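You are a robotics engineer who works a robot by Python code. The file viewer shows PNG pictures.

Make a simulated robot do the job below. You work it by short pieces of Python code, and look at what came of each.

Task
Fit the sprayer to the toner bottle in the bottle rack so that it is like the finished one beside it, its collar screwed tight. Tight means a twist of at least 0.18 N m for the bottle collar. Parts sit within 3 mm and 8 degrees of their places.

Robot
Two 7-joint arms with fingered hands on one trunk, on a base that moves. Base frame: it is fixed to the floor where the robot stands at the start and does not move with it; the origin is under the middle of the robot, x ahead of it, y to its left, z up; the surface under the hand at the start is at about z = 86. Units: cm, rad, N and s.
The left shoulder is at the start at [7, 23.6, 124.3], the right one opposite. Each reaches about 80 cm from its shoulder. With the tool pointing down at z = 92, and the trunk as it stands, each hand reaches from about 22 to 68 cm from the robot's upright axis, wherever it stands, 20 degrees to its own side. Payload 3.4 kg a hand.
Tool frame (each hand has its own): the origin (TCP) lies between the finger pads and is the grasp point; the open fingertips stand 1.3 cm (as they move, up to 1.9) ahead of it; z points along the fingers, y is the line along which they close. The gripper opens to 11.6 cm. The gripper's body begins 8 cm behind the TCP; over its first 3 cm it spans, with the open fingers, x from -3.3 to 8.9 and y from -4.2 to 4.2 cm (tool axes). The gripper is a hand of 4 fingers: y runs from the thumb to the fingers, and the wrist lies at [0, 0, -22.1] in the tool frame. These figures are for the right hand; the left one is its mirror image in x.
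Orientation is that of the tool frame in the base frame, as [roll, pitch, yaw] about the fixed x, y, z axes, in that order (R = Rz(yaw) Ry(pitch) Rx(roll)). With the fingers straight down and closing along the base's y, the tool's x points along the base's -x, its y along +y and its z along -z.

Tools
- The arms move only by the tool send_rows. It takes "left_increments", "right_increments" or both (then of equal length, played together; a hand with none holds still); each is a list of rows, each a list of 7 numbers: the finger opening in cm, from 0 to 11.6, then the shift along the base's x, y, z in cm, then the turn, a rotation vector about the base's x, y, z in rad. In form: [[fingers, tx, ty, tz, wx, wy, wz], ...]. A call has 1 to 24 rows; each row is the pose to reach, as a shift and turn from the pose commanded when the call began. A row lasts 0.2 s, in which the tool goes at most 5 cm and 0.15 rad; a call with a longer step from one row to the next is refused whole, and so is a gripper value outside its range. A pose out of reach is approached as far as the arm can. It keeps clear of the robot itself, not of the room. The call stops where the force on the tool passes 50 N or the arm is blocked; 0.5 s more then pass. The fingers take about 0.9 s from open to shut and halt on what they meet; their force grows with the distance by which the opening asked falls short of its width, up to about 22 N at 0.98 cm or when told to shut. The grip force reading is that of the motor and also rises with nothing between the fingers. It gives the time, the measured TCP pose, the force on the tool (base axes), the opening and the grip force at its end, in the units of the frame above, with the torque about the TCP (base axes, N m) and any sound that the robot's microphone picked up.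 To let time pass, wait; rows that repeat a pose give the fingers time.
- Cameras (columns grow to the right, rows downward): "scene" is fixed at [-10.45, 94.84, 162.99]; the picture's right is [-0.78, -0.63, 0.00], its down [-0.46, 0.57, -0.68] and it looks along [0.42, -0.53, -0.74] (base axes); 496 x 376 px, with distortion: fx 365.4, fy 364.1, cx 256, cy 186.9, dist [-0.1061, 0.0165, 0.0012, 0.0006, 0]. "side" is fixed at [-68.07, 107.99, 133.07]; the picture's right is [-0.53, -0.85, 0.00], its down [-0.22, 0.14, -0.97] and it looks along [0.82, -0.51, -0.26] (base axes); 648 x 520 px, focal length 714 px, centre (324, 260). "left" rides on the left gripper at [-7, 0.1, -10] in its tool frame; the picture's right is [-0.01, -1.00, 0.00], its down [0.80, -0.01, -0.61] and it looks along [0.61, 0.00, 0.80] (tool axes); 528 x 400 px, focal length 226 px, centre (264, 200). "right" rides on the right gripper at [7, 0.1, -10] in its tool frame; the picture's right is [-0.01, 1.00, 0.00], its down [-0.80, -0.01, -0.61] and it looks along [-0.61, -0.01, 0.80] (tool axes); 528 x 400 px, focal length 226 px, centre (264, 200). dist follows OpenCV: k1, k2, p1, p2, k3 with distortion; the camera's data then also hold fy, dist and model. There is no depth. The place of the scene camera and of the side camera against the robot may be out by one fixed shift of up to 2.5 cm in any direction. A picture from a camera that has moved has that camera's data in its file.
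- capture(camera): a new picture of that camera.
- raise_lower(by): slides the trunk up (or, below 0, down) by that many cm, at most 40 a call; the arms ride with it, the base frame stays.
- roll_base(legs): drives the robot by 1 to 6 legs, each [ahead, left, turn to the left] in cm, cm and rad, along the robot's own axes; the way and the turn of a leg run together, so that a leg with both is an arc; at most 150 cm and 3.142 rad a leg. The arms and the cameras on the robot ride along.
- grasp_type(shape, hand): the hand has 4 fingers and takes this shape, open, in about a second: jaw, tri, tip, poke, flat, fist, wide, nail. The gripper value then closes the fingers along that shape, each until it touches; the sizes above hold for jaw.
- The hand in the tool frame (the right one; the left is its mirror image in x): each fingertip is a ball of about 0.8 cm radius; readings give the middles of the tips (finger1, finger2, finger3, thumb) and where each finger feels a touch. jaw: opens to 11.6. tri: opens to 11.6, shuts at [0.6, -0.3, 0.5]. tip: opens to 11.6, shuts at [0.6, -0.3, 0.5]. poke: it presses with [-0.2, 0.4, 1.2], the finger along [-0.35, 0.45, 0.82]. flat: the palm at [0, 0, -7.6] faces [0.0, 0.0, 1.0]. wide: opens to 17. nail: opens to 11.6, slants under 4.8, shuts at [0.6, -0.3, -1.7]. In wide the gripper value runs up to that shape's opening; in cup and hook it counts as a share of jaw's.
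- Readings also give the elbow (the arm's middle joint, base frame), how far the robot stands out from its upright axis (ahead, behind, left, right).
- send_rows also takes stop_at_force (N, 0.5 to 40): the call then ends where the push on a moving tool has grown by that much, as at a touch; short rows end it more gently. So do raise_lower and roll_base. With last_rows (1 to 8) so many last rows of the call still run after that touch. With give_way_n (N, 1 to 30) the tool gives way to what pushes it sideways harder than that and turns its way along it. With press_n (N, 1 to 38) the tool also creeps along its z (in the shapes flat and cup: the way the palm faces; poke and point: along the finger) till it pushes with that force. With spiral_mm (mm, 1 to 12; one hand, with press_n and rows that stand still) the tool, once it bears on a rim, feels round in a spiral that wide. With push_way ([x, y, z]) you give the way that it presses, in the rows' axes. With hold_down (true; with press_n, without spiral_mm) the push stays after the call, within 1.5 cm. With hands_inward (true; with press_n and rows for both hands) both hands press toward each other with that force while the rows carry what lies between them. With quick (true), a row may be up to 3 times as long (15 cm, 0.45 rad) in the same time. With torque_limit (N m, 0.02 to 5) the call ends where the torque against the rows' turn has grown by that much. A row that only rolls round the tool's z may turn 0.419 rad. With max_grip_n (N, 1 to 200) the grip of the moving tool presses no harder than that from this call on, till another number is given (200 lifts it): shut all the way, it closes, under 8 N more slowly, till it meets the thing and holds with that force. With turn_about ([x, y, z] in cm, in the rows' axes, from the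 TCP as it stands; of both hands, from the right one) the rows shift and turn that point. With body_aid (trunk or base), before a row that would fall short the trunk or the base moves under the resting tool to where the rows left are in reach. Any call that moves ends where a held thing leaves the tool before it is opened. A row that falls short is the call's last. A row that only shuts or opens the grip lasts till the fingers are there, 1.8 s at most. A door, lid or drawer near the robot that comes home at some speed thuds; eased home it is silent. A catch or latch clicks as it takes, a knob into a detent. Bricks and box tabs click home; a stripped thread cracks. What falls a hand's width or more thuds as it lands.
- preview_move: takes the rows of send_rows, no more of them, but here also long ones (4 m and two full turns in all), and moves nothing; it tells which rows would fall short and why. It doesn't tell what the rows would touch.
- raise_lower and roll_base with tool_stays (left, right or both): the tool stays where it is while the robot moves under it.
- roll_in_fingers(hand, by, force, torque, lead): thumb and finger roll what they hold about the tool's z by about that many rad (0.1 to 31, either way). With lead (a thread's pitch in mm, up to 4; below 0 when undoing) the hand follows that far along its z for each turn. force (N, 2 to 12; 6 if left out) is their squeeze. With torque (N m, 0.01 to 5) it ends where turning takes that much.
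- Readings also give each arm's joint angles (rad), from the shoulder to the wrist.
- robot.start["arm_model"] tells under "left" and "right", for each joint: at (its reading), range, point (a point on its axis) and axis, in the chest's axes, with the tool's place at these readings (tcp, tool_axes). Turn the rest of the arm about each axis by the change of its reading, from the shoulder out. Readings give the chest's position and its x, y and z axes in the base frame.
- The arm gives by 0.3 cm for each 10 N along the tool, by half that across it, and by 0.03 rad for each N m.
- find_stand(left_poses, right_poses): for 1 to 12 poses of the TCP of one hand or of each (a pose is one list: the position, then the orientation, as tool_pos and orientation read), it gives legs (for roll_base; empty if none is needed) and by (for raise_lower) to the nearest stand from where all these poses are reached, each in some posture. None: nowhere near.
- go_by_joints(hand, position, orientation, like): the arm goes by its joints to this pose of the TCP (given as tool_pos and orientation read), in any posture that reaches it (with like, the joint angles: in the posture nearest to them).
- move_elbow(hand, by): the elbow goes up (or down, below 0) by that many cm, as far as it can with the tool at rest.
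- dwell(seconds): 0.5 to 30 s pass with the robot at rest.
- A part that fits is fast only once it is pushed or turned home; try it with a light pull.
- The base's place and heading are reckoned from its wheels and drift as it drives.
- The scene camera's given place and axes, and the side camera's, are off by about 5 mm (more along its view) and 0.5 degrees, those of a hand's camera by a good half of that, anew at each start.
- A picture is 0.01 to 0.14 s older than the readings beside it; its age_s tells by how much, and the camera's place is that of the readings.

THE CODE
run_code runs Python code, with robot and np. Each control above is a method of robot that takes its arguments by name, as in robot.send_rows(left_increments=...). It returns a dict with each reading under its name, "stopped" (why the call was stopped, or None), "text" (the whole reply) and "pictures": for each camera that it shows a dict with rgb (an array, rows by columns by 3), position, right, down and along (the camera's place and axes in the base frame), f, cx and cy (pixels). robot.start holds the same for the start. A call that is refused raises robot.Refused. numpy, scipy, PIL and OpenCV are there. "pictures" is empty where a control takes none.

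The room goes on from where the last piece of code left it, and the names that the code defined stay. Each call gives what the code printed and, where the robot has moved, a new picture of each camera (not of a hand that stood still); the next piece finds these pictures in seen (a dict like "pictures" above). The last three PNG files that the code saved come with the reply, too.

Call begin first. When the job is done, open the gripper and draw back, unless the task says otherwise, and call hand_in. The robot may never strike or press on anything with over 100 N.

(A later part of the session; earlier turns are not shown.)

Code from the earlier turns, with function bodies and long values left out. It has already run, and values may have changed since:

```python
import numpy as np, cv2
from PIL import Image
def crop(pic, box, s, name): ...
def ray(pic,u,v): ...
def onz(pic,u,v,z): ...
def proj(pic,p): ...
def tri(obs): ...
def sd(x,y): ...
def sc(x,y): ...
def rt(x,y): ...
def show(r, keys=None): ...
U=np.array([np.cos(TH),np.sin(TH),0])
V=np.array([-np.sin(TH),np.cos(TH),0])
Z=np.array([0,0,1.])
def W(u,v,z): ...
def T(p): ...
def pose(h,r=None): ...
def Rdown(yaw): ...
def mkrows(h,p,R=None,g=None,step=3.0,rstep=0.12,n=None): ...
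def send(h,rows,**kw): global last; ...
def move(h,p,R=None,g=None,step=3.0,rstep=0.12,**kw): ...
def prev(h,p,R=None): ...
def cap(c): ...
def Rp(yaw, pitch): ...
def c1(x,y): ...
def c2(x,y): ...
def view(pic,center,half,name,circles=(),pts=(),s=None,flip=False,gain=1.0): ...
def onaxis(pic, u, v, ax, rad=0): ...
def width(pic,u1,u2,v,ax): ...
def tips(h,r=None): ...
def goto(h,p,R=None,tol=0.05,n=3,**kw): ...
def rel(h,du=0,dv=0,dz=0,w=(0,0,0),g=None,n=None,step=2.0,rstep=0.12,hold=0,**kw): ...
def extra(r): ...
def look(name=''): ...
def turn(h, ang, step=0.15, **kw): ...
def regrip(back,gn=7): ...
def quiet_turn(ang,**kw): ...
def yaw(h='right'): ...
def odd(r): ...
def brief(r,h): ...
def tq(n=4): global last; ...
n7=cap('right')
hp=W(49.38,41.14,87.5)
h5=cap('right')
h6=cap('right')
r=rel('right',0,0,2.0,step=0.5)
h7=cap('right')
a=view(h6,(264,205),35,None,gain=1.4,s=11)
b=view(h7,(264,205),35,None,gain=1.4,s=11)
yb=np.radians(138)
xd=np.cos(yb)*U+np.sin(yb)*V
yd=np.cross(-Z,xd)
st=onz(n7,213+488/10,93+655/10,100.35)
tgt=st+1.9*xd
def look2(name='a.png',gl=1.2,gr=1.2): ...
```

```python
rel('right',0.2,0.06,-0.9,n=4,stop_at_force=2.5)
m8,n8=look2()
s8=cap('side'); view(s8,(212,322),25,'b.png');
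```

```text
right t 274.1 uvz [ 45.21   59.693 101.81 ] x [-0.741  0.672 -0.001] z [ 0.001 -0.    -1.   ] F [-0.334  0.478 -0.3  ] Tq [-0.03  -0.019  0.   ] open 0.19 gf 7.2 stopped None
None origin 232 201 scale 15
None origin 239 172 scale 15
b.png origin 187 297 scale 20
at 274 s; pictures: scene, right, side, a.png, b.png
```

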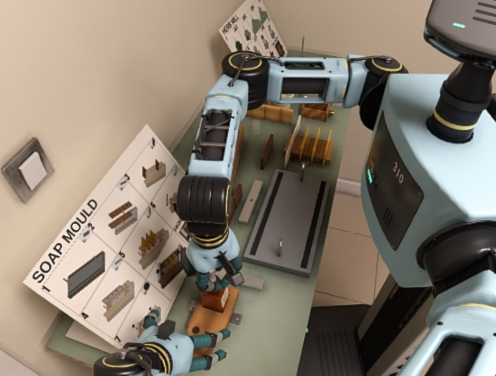

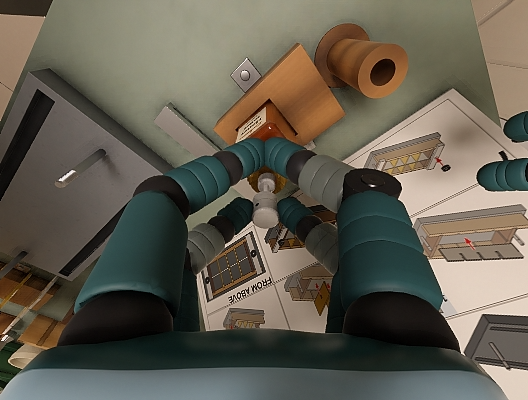

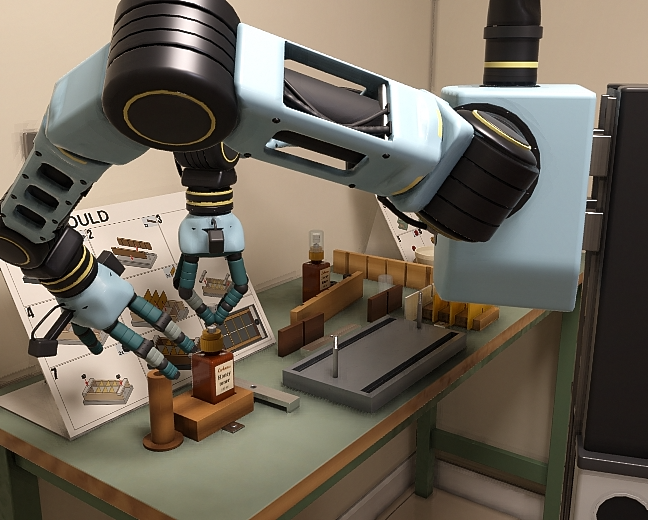

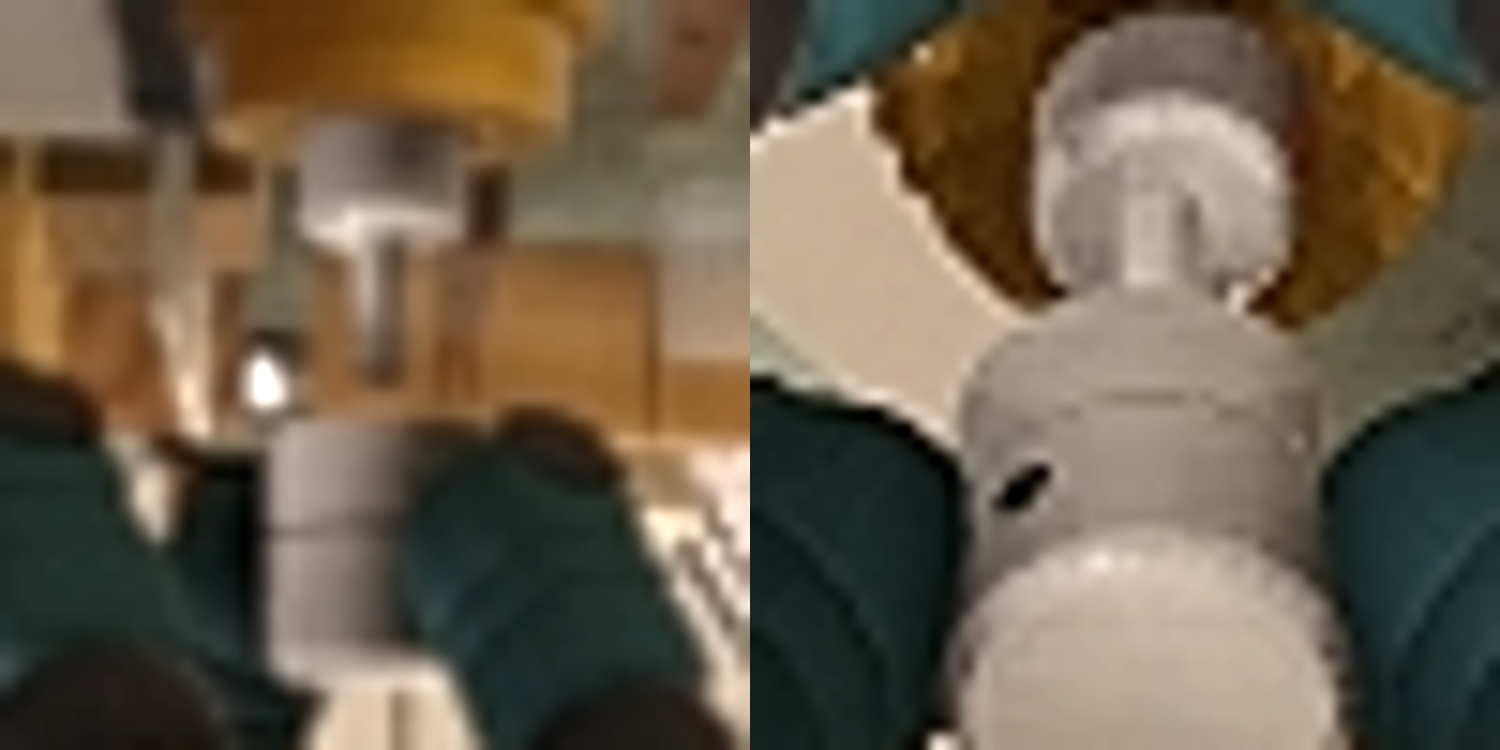

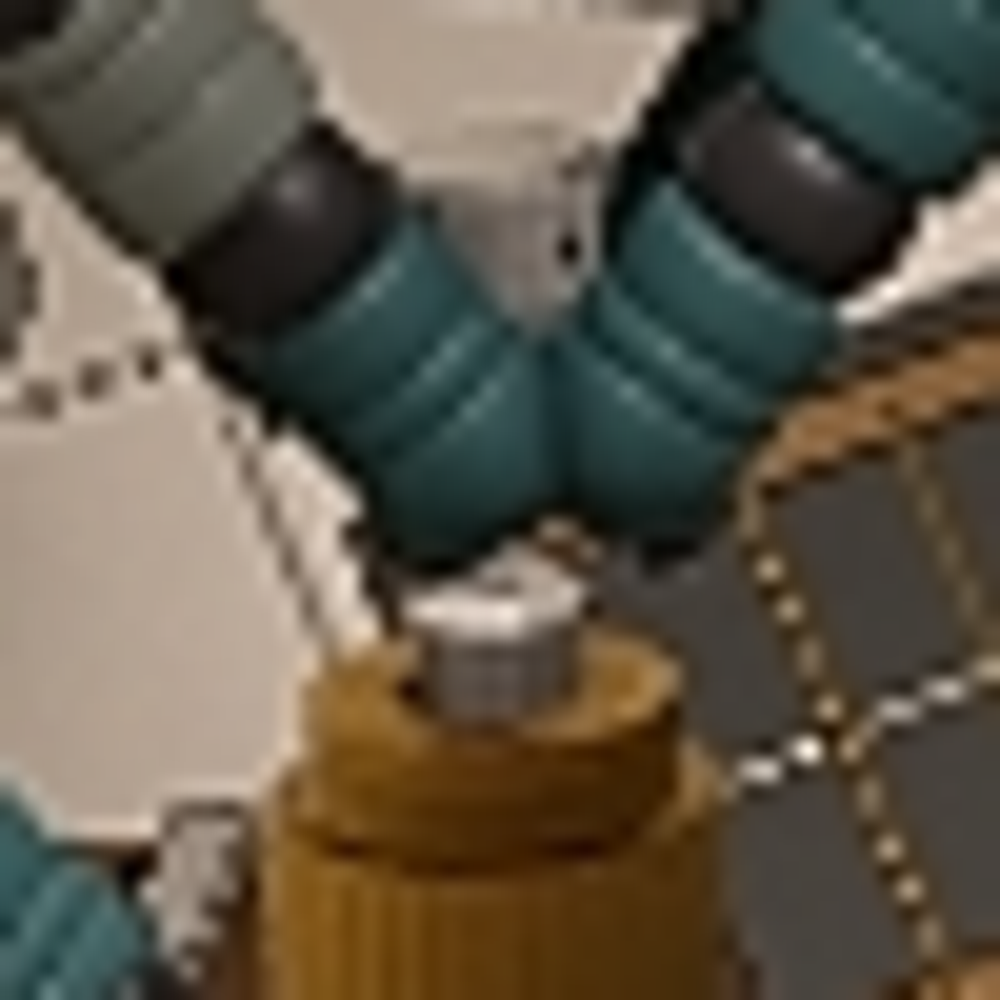

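```python
rel('right',0.0,0.11,0)
m8,n8=look2('a.png')
r=rel('right',0,0,-1.2,n=16,stop_at_force=2.5); extra(r)
m9,n9=look2('b.png')
```

```text
right t 274.5 uvz [ 45.449  59.762 101.73 ] x [-0.741  0.672 -0.001] z [ 0.001 -0.    -1.   ] F [-0.274  0.122  0.1  ] Tq [0.026 0.01  0.01 ] open 0.19 gf 6.3 stopped None
None origin 232 201 scale 15
None origin 239 172 scale 15
right t 276.6 uvz [ 45.344  59.798 101.4  ] x [-0.741  0.672 -0.001] z [ 0.001 -0.    -1.   ] F [-0.802 -0.08   0.1  ] Tq [ 0.018 -0.008  0.01 ] open 0.2 gf 7.4 stopped stopped in row 8 (right hand): the force on the tool changed by as much as was asked; the commanded pose now lies on the row's line, as far along as the tool got
   left_fingertips: [[-1.96, 6.62, 0.5], [1.94, 6.65, 0.48], [1.86, -6.64, 0.5], [-1.93, -6.61, 0.5]]
   right_fingertips: [[1.91, 0.64, 0.37], [-1.9, 1.47, 0.46], [-1.9, -1.21, 0.37], [1.84, -0.46, 0.5]]
   right_touch: [-, [-1.89, 0.93, 0.31], [-1.77, -0.62, 0.46], -]
   right joints allow a turn about the tool's z of: [2.094, -3.84]
   stopped in row 8 (right hand): the force on the tool changed by as much as was asked; the commanded pose now lies on the row's line, as far along as the tool got
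None origin 232 201 scale 15
None origin 239 172 scale 15
at 277 s; pictures: scene, right, side, a.png, b.png
```

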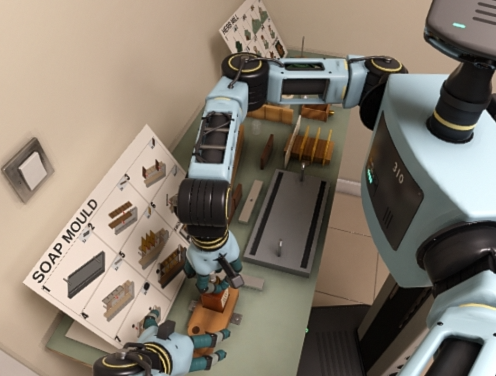

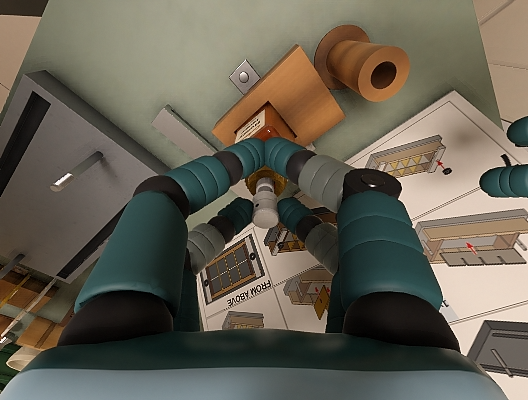

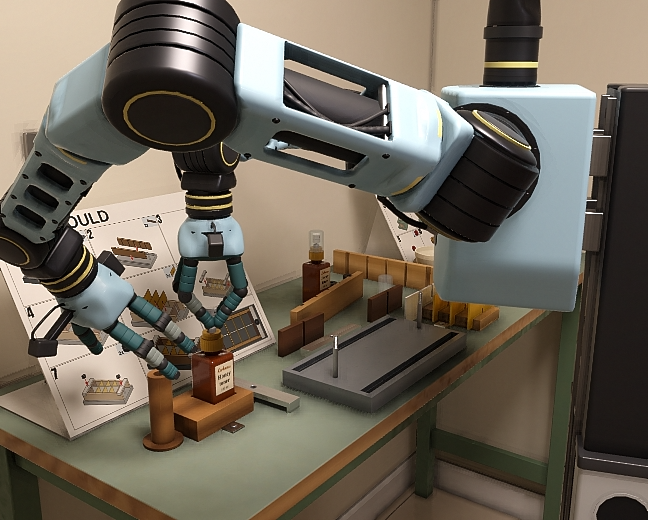

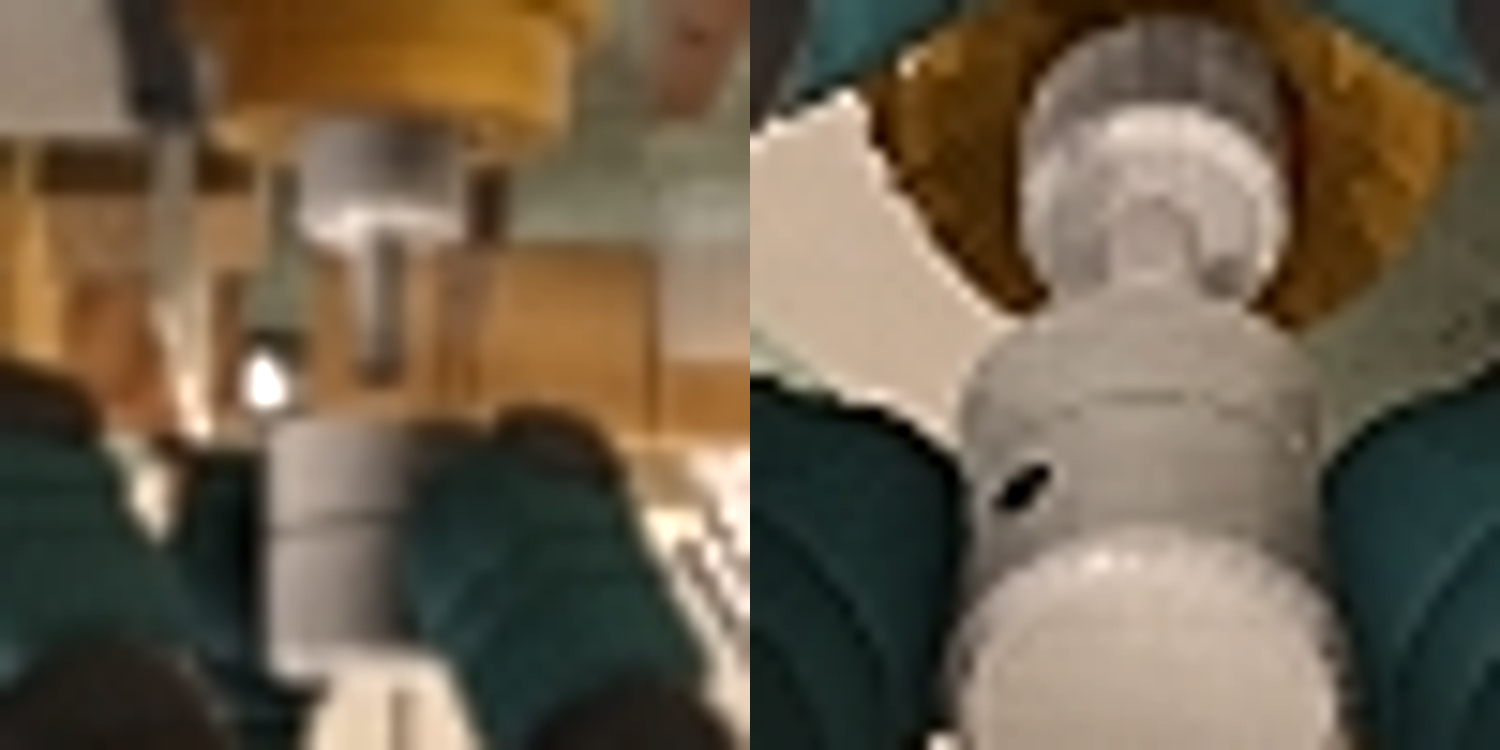

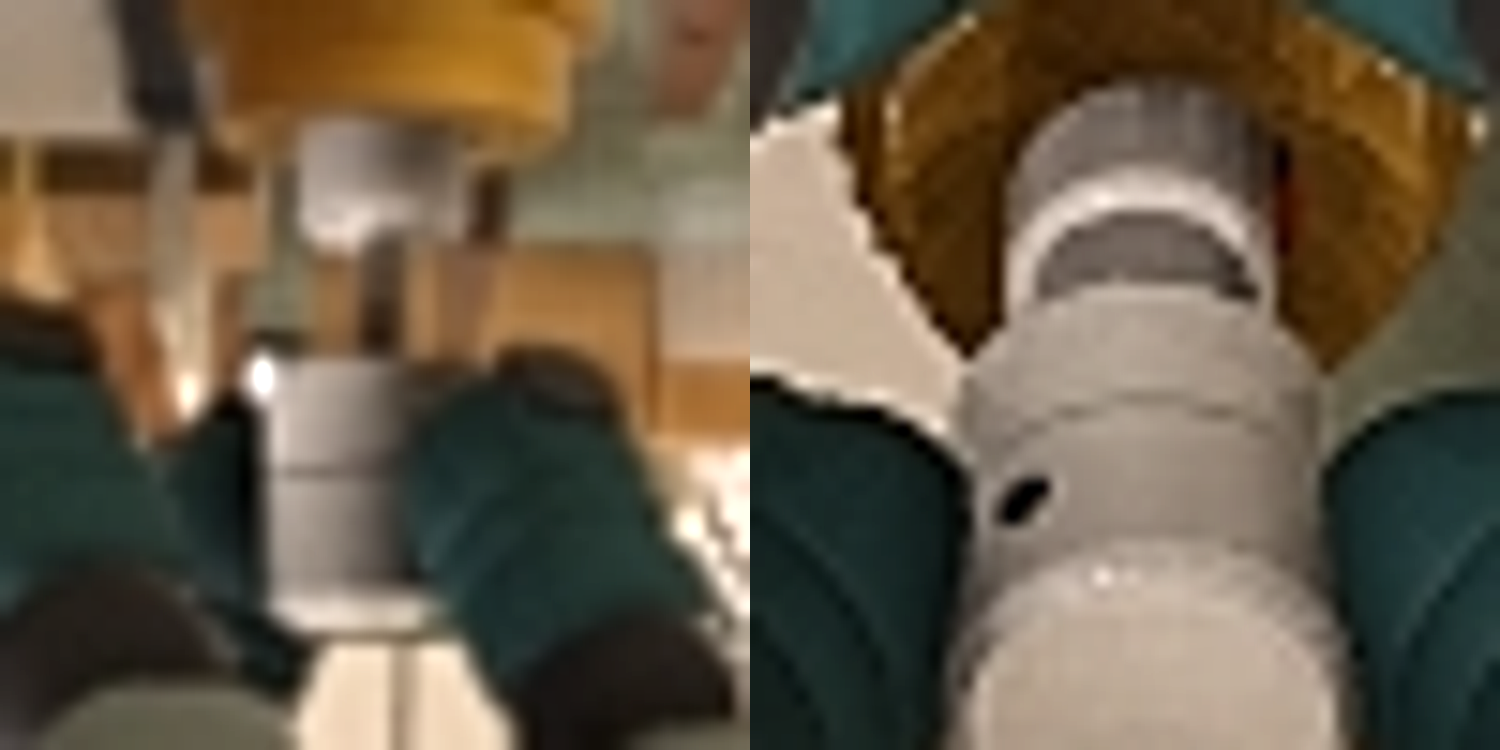

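```python
r=rel('right',g=0,hold=2,max_grip_n=11); extra(r)
ims=[]
for i in range(3):
    r=rel('right',0,0,-0.08,n=2,hold=3); print('   mean',T(np.array(r['right_mean force'])))
    m=cap('left'); n=cap('right')
    ims.append(np.vstack([view(m,st,20,None,gain=1.2,s=12),view(n,(264,203),25,None,gain=1.2,s=10)[:,10:-10]]))
    if r['right_mean force'][2]>5: break
Image.fromarray(np.hstack(ims)).save('a.png')
```

```text
right t 277.2 uvz [ 45.348  59.807 101.4  ] x [-0.741  0.672 -0.001] z [ 0.001 -0.    -1.   ] F [ 0.6    0.608 -0.6  ] Tq [-0.008 -0.018  0.05 ] open 0.23 gf 11.3 stopped None
   left_mean force: [0.25, 0.03, -0.08]
   left_fingertips: [[-1.96, 6.62, 0.5], [1.94, 6.65, 0.48], [1.86, -6.64, 0.5], [-1.93, -6.61, 0.5]]
   right_mean force: [-0.22, 0.48, 0.09]
   right_fingertips: [[1.91, 0.64, 0.37], [-1.9, 1.47, 0.46], [-1.9, -1.21, 0.37], [1.84, -0.46, 0.5]]
   right_touch: [-, [-1.94, 0.86, 0.42], [-1.84, -0.7, 0.46], -]
   right joints allow a turn about the tool's z of: [2.094, -3.84]
right t 278.3 uvz [ 45.339  59.811 101.37 ] x [-0.741  0.672 -0.001] z [ 0.001 -0.    -1.   ] F [0.377 0.598 1.   ] Tq [-0.026 -0.01  -0.01 ] open 0.23 gf 11.2 stopped None
   mean [-0.199  0.045  1.26 ]
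None origin 237 206 scale 12
None origin 239 178 scale 10
right t 279.4 uvz [ 45.343  59.82  101.31 ] x [-0.741  0.672 -0.003] z [ 0.003 -0.002 -1.   ] F [-0.641 -0.699  1.7  ] Tq [-0.056 -0.052 -0.02 ] open 0.23 gf 11.0 stopped None
   mean [-0.202 -0.085  3.13 ]
None origin 237 206 scale 12
None origin 239 178 scale 10
right t 280.5 uvz [ 45.358  59.78  101.28 ] x [-0.741  0.672 -0.003] z [ 0.003 -0.001 -1.   ] F [-0.424  1.503  3.2  ] Tq [ 0.007 -0.058  0.03 ] open 0.25 gf 10.6 stopped None
   mean [-0.24  0.37  3.64]
None origin 237 206 scale 12
None origin 239 178 scale 10
at 281 s; pictures: scene, side, a.png
```

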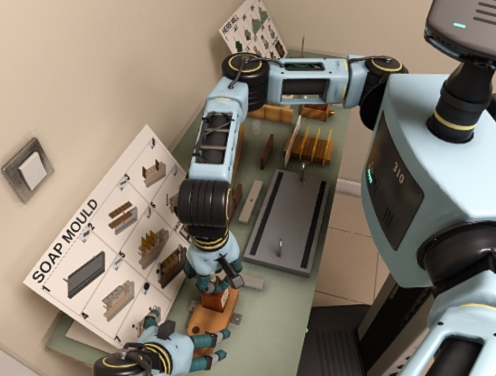

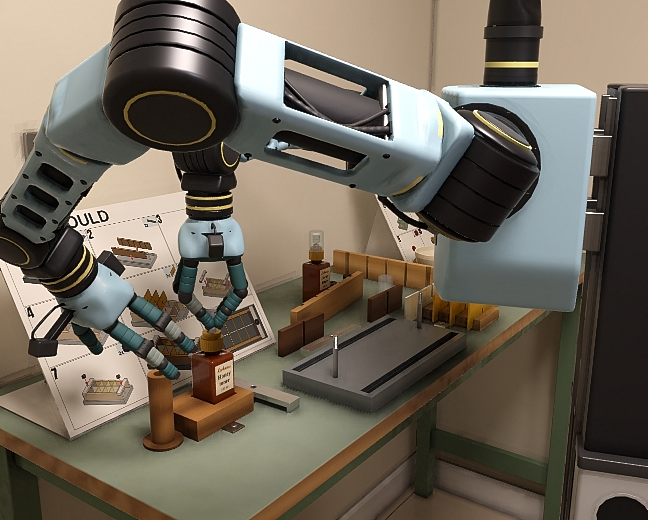

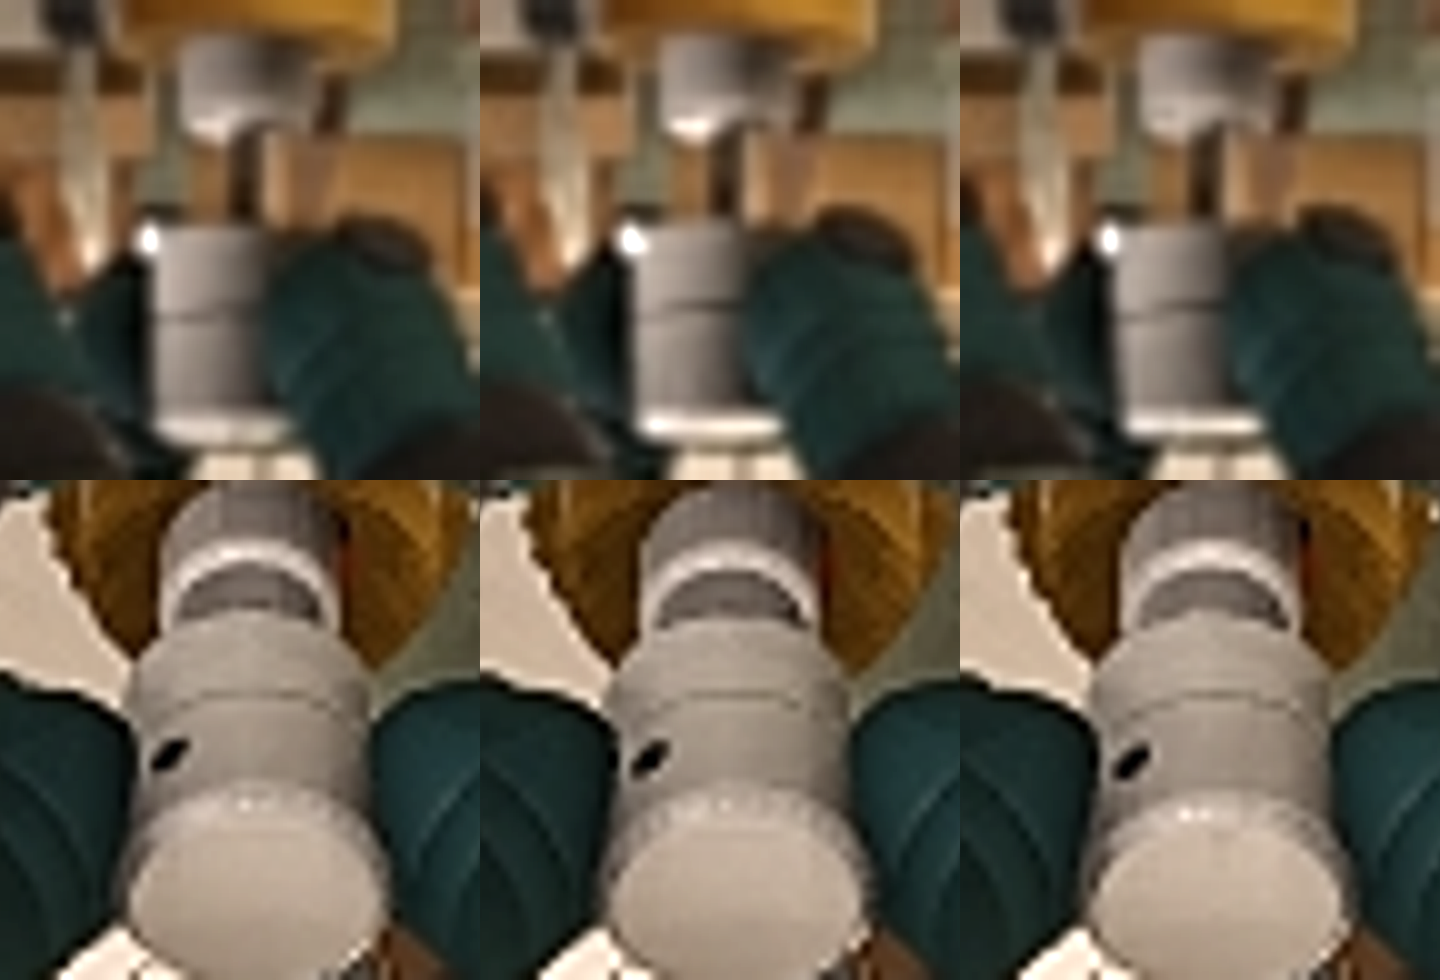

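```python
r=rel('right',0,0,1.0,n=5); extra(r)
m10,n10=look2('a.png')
r=rel('right',0,0,7,step=1.5)
r=rel('right',0,4,0,w=(0.6,0,0),n=8); extra(r)
m11=cap('left')
p,R=pose('right'); hb=p+R.apply([-1.85,0,1.4])
view(m11,hb,25,'b.png',gain=1.6,pts=[hb]);
```

```text
right t 282.0 uvz [ 45.453  59.771 102.27 ] x [-0.741  0.672 -0.001] z [ 0.001 -0.    -1.   ] F [0.824 0.618 0.1  ] Tq [-0.045 -0.002  0.   ] open 0.25 gf 10.7 stopped None
   left_fingertips: [[-1.96, 6.62, 0.5], [1.94, 6.65, 0.48], [1.86, -6.64, 0.5], [-1.93, -6.61, 0.5]]
   right_fingertips: [[1.91, 0.64, 0.37], [-1.9, 1.47, 0.46], [-1.9, -1.21, 0.37], [1.84, -0.46, 0.5]]
   right_touch: [-, [-1.87, 0.88, 0.42], [-1.76, -0.61, 0.38], -]
   right joints allow a turn about the tool's z of: [2.094, -3.84]
None origin 232 200 scale 15
None origin 239 172 scale 15
right t 283.5 uvz [ 45.425  59.882 109.47 ] x [-0.741  0.672 -0.001] z [ 0.001 -0.    -1.   ] F [ 0.274 -0.122  0.2  ] Tq [-0.027  0.012  0.   ] open 0.25 gf 11.8 stopped None
right t 285.6 uvz [ 45.284  63.833 109.31 ] x [-0.743  0.553  0.378] z [-0.001  0.564 -0.825] F [-0.132 -0.051  0.2  ] Tq [-0.017 -0.014  0.05 ] open 0.25 gf 10.8 stopped None
   left_fingertips: [[-1.96, 6.62, 0.5], [1.94, 6.65, 0.48], [1.86, -6.64, 0.5], [-1.93, -6.61, 0.5]]
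   right_fingertips: [[1.91, 0.64, 0.37], [-1.9, 1.47, 0.46], [-1.9, -1.21, 0.37], [1.84, -0.46, 0.5]]
   right_touch: [-, [-1.88, 0.96, 0.42], [-1.82, -0.59, 0.46], -]
   right joints allow a turn about the tool's z of: [2.443, -3.84]
b.png origin 230 283 scale 20
at 286 s; pictures: scene, right, side, a.png, b.png
```

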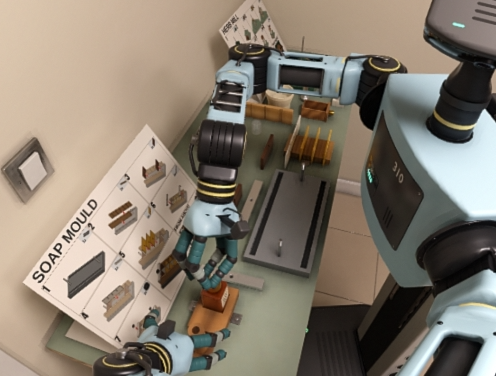

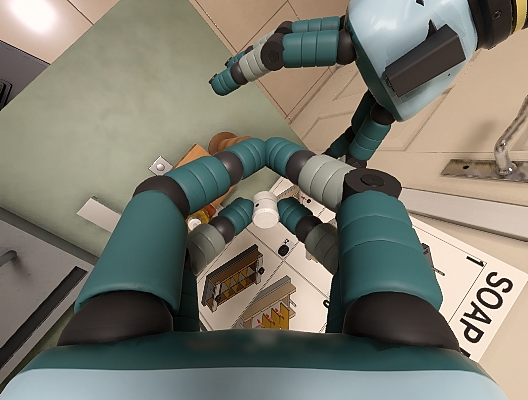

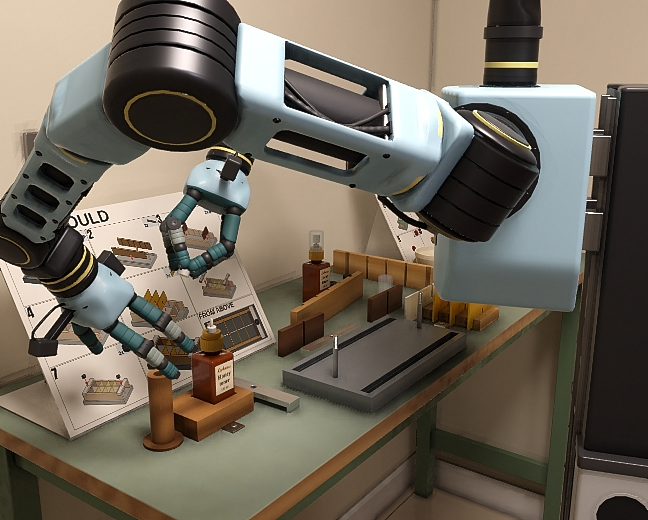

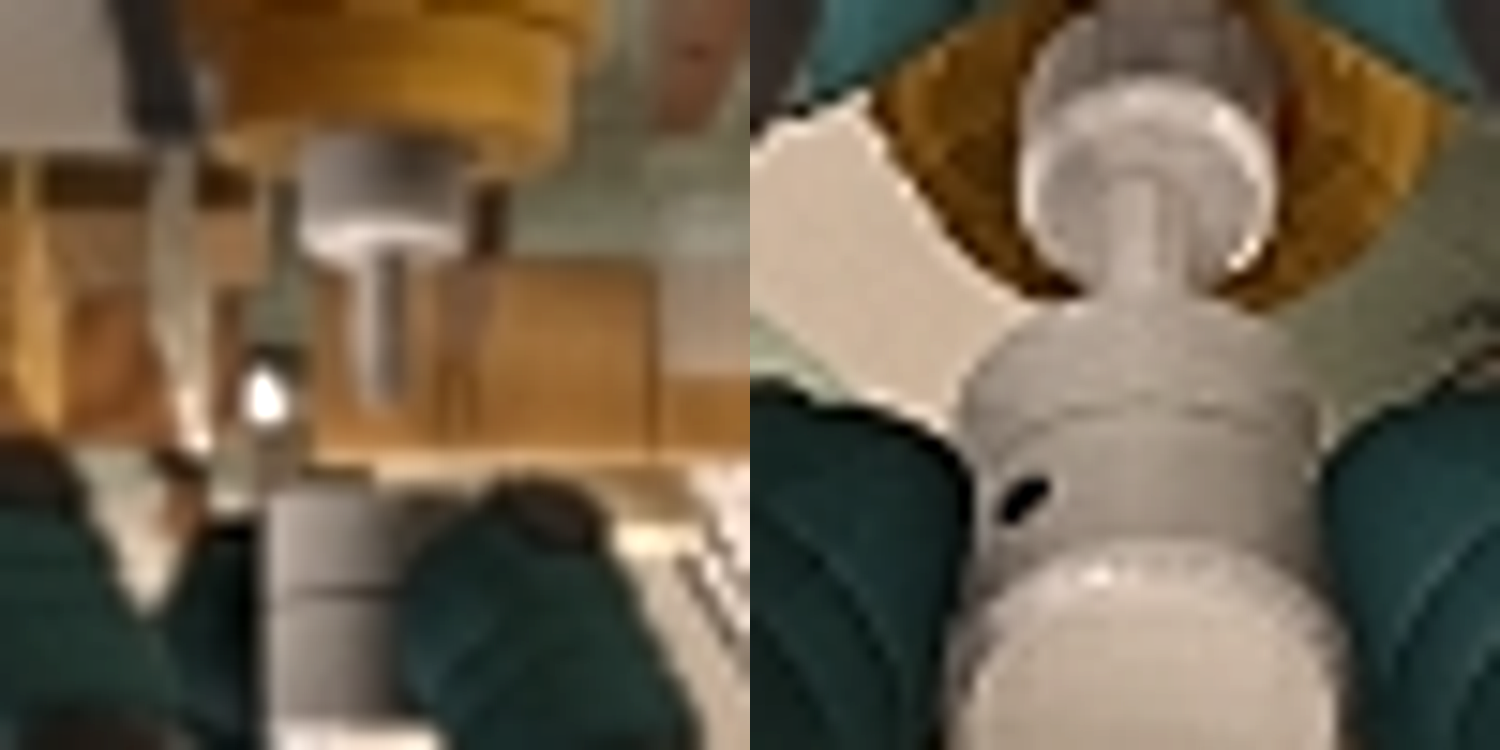

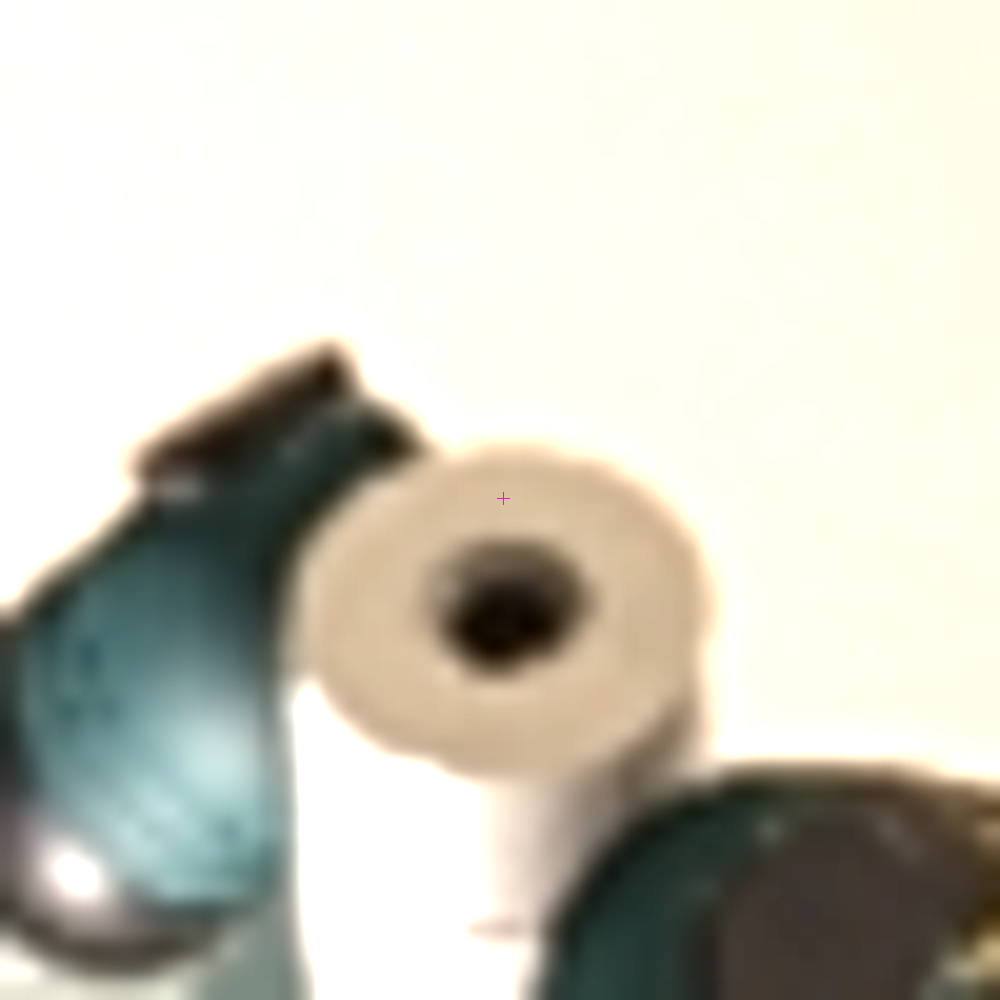

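```python
r=rel('right',0,-4,0,w=(-0.6,0,0),n=8)
r=rel('right',0,0,-7.2,step=0.8,stop_at_force=3)
m12,n12=look2('a.png')
sh=T(0.1*xd)
r=rel('right',sh[0],sh[1],-0.15,n=2,hold=1)
m13,n13=look2('b.png')
```

```text
right t 287.7 uvz [ 45.45   59.937 109.29 ] x [-0.746  0.666  0.003] z [ 0.003  0.008 -1.   ] F [ 0.285  0.639 -0.4  ] Tq [ 0.013  0.005 -0.01 ] open 0.25 gf 10.8 stopped None
right t 291.3 uvz [ 45.36   59.834 102.   ] x [-0.746  0.666  0.002] z [ 0.002  0.006 -1.   ] F [-0.691 -0.567  0.1  ] Tq [-0.006  0.036 -0.03 ] open 0.25 gf 11.3 stopped None
None origin 232 200 scale 15
None origin 239 172 scale 15
right t 292.1 uvz [ 45.282  59.978 101.89 ] x [-0.747  0.665  0.002] z [ 0.002  0.005 -1.   ] F [0.449 1.004 0.5  ] Tq [ 0.014 -0.017  0.01 ] open 0.25 gf 10.9 stopped None
None origin 232 200 scale 15
None origin 239 172 scale 15
at 292 s; pictures: scene, right, side, a.png, b.png
```

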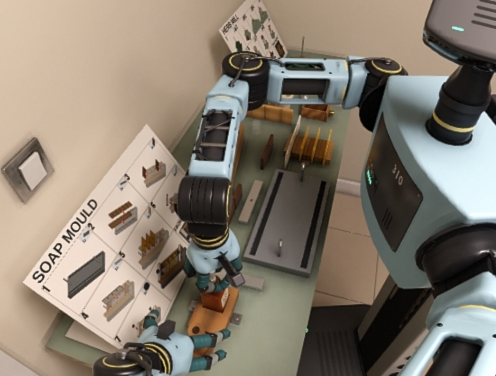

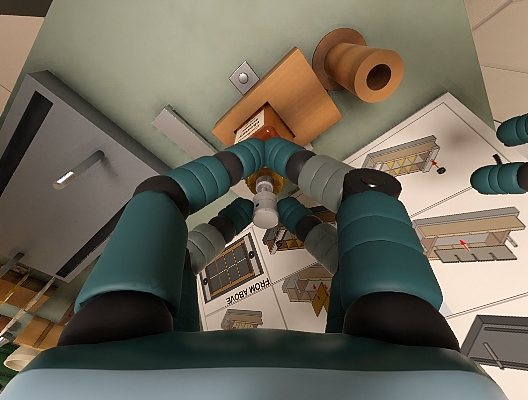

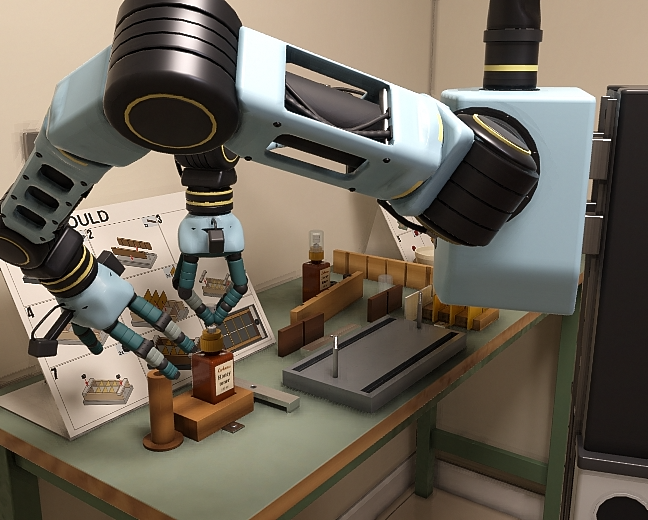

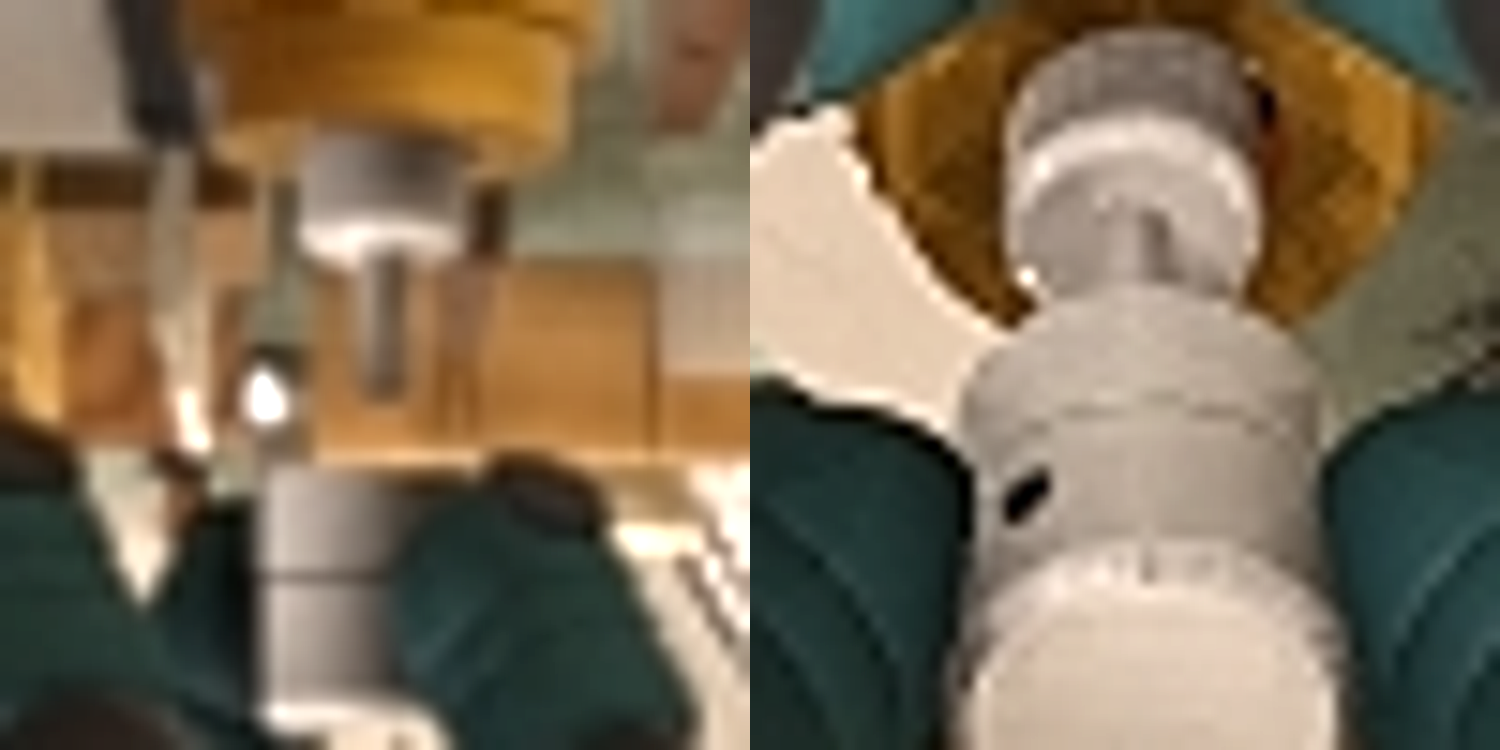

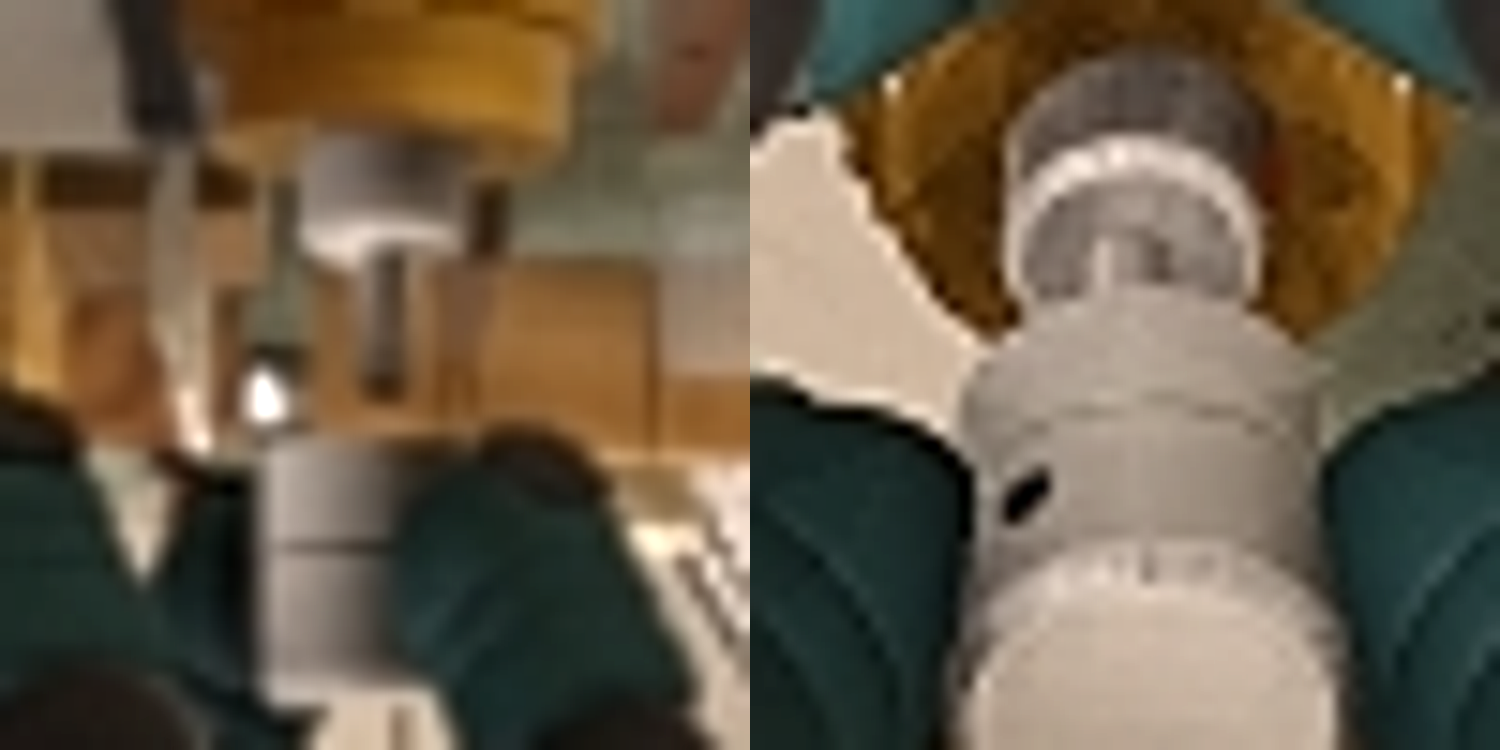

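```python
sh=T(-0.04*yd)
r=rel('right',sh[0],sh[1],-0.1,n=1)
r=rel('right',0,0,-1.2,n=16,stop_at_force=2.5); extra(r)
m14,n14=look2('a.png')
```

```text
right t 292.6 uvz [ 45.231  59.936 101.74 ] x [-0.747  0.665  0.002] z [ 0.002  0.005 -1.   ] F [-0.682 -0.791 -0.4  ] Tq [ 0.009 -0.004 -0.01 ] open 0.25 gf 10.7 stopped None
right t 294.5 uvz [ 45.292  59.952 101.38 ] x [-0.747  0.665  0.002] z [ 0.002  0.005 -1.   ] F [-0.192  0.305  0.2  ] Tq [-0.031  0.003 -0.02 ] open 0.25 gf 10.6 stopped stopped in row 7 (right hand): the force on the tool changed by as much as was asked; the commanded pose now lies on the row's line, as far along as the tool got
   left_fingertips: [[-1.96, 6.62, 0.5], [1.94, 6.65, 0.48], [1.86, -6.64, 0.5], [-1.93, -6.61, 0.5]]
   right_fingertips: [[1.91, 0.64, 0.37], [-1.9, 1.47, 0.46], [-1.9, -1.21, 0.37], [1.84, -0.46, 0.5]]
   right_touch: [-, [-1.98, 0.96, 0.49], [-1.94, -0.59, 0.35], -]
   right joints allow a turn about the tool's z of: [2.094, -3.84]
   stopped in row 7 (right hand): the force on the tool changed by as much as was asked; the commanded pose now lies on the row's line, as far along as the tool got
None origin 232 201 scale 15
None origin 239 172 scale 15
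at 295 s; pictures: scene, right, side, a.png
```

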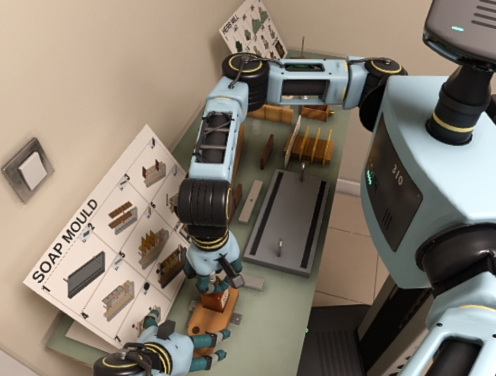

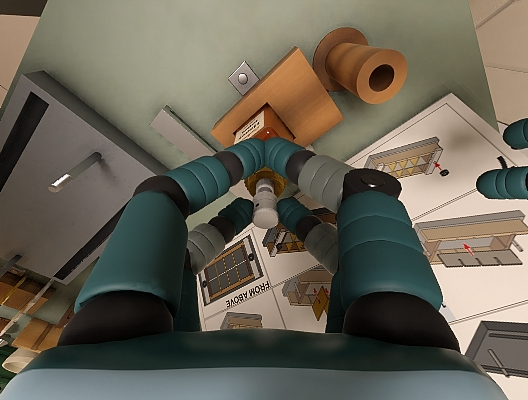

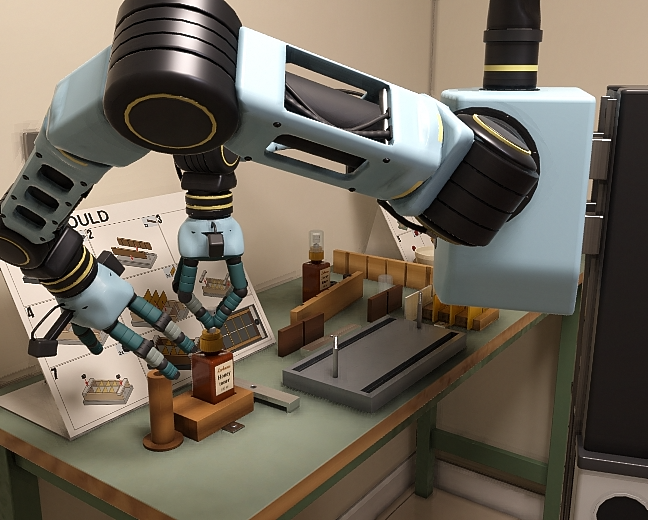

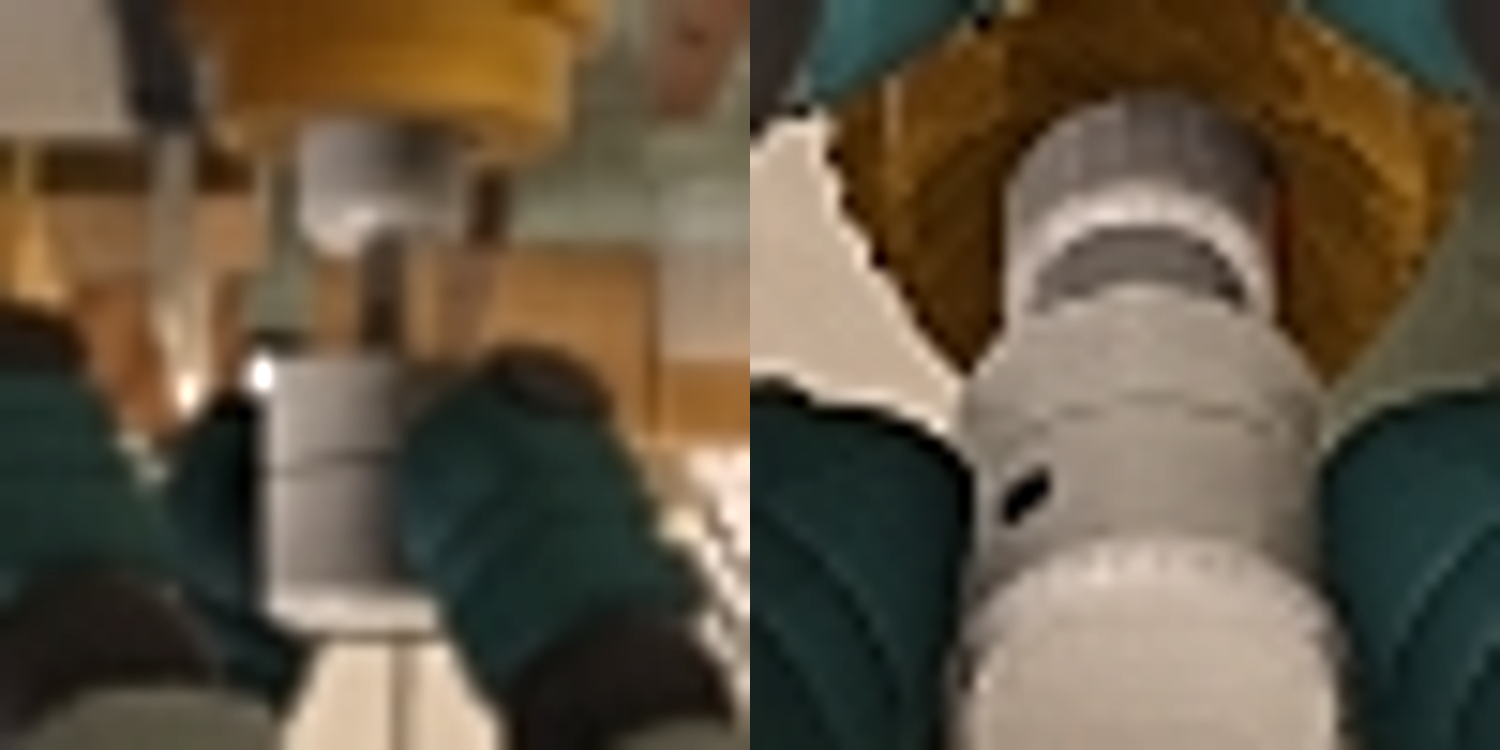

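```python
def probe(k=3,dz=0.08,fmax=5):
    ims=[]
    for i in range(k):
        r=rel('right',0,0,-dz,n=2,hold=3); print('   mean',T(np.array(r['right_mean force'])))
        m=cap('left'); n=cap('right')
        ims.append(np.vstack([view(m,(257,226),20,None,gain=1.2,s=12),view(n,(264,203),25,None,gain=1.2,s=10)[:,10:-10]]))
        if r['right_mean force'][2]>fmax: break
    Image.fromarray(np.hstack(ims)).save('a.png')
probe()
```

```text
right t 295.6 uvz [ 45.233  60.088 101.36 ] x [-0.744  0.668 -0.   ] z [ 0.005  0.006 -1.   ] F [-0.002 -0.985  3.   ] Tq [-0.03  -0.019 -0.03 ] open 0.25 gf 11.1 stopped None
   mean [-0.14  -0.901  2.96 ]
None origin 237 206 scale 12
None origin 239 178 scale 10
right t 296.7 uvz [ 45.206  60.078 101.32 ] x [-0.744  0.668 -0.   ] z [ 0.005  0.006 -1.   ] F [ 0.243 -0.437  2.7  ] Tq [-0.06  -0.061  0.   ] open 0.25 gf 11.1 stopped None
   mean [ 0.037 -0.652  3.26 ]
None origin 237 206 scale 12
None origin 239 178 scale 10
right t 297.8 uvz [ 45.278  59.871 101.27 ] x [-0.744  0.668 -0.   ] z [ 0.005  0.006 -1.   ] F [-0.225 -0.995  6.4  ] Tq [-0.112 -0.103  0.   ] open 0.25 gf 11.1 stopped None
   mean [ 0.001 -0.734  5.02 ]
None origin 237 206 scale 12
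None origin 239 178 scale 10
at 298 s; pictures: scene, side, a.png
```

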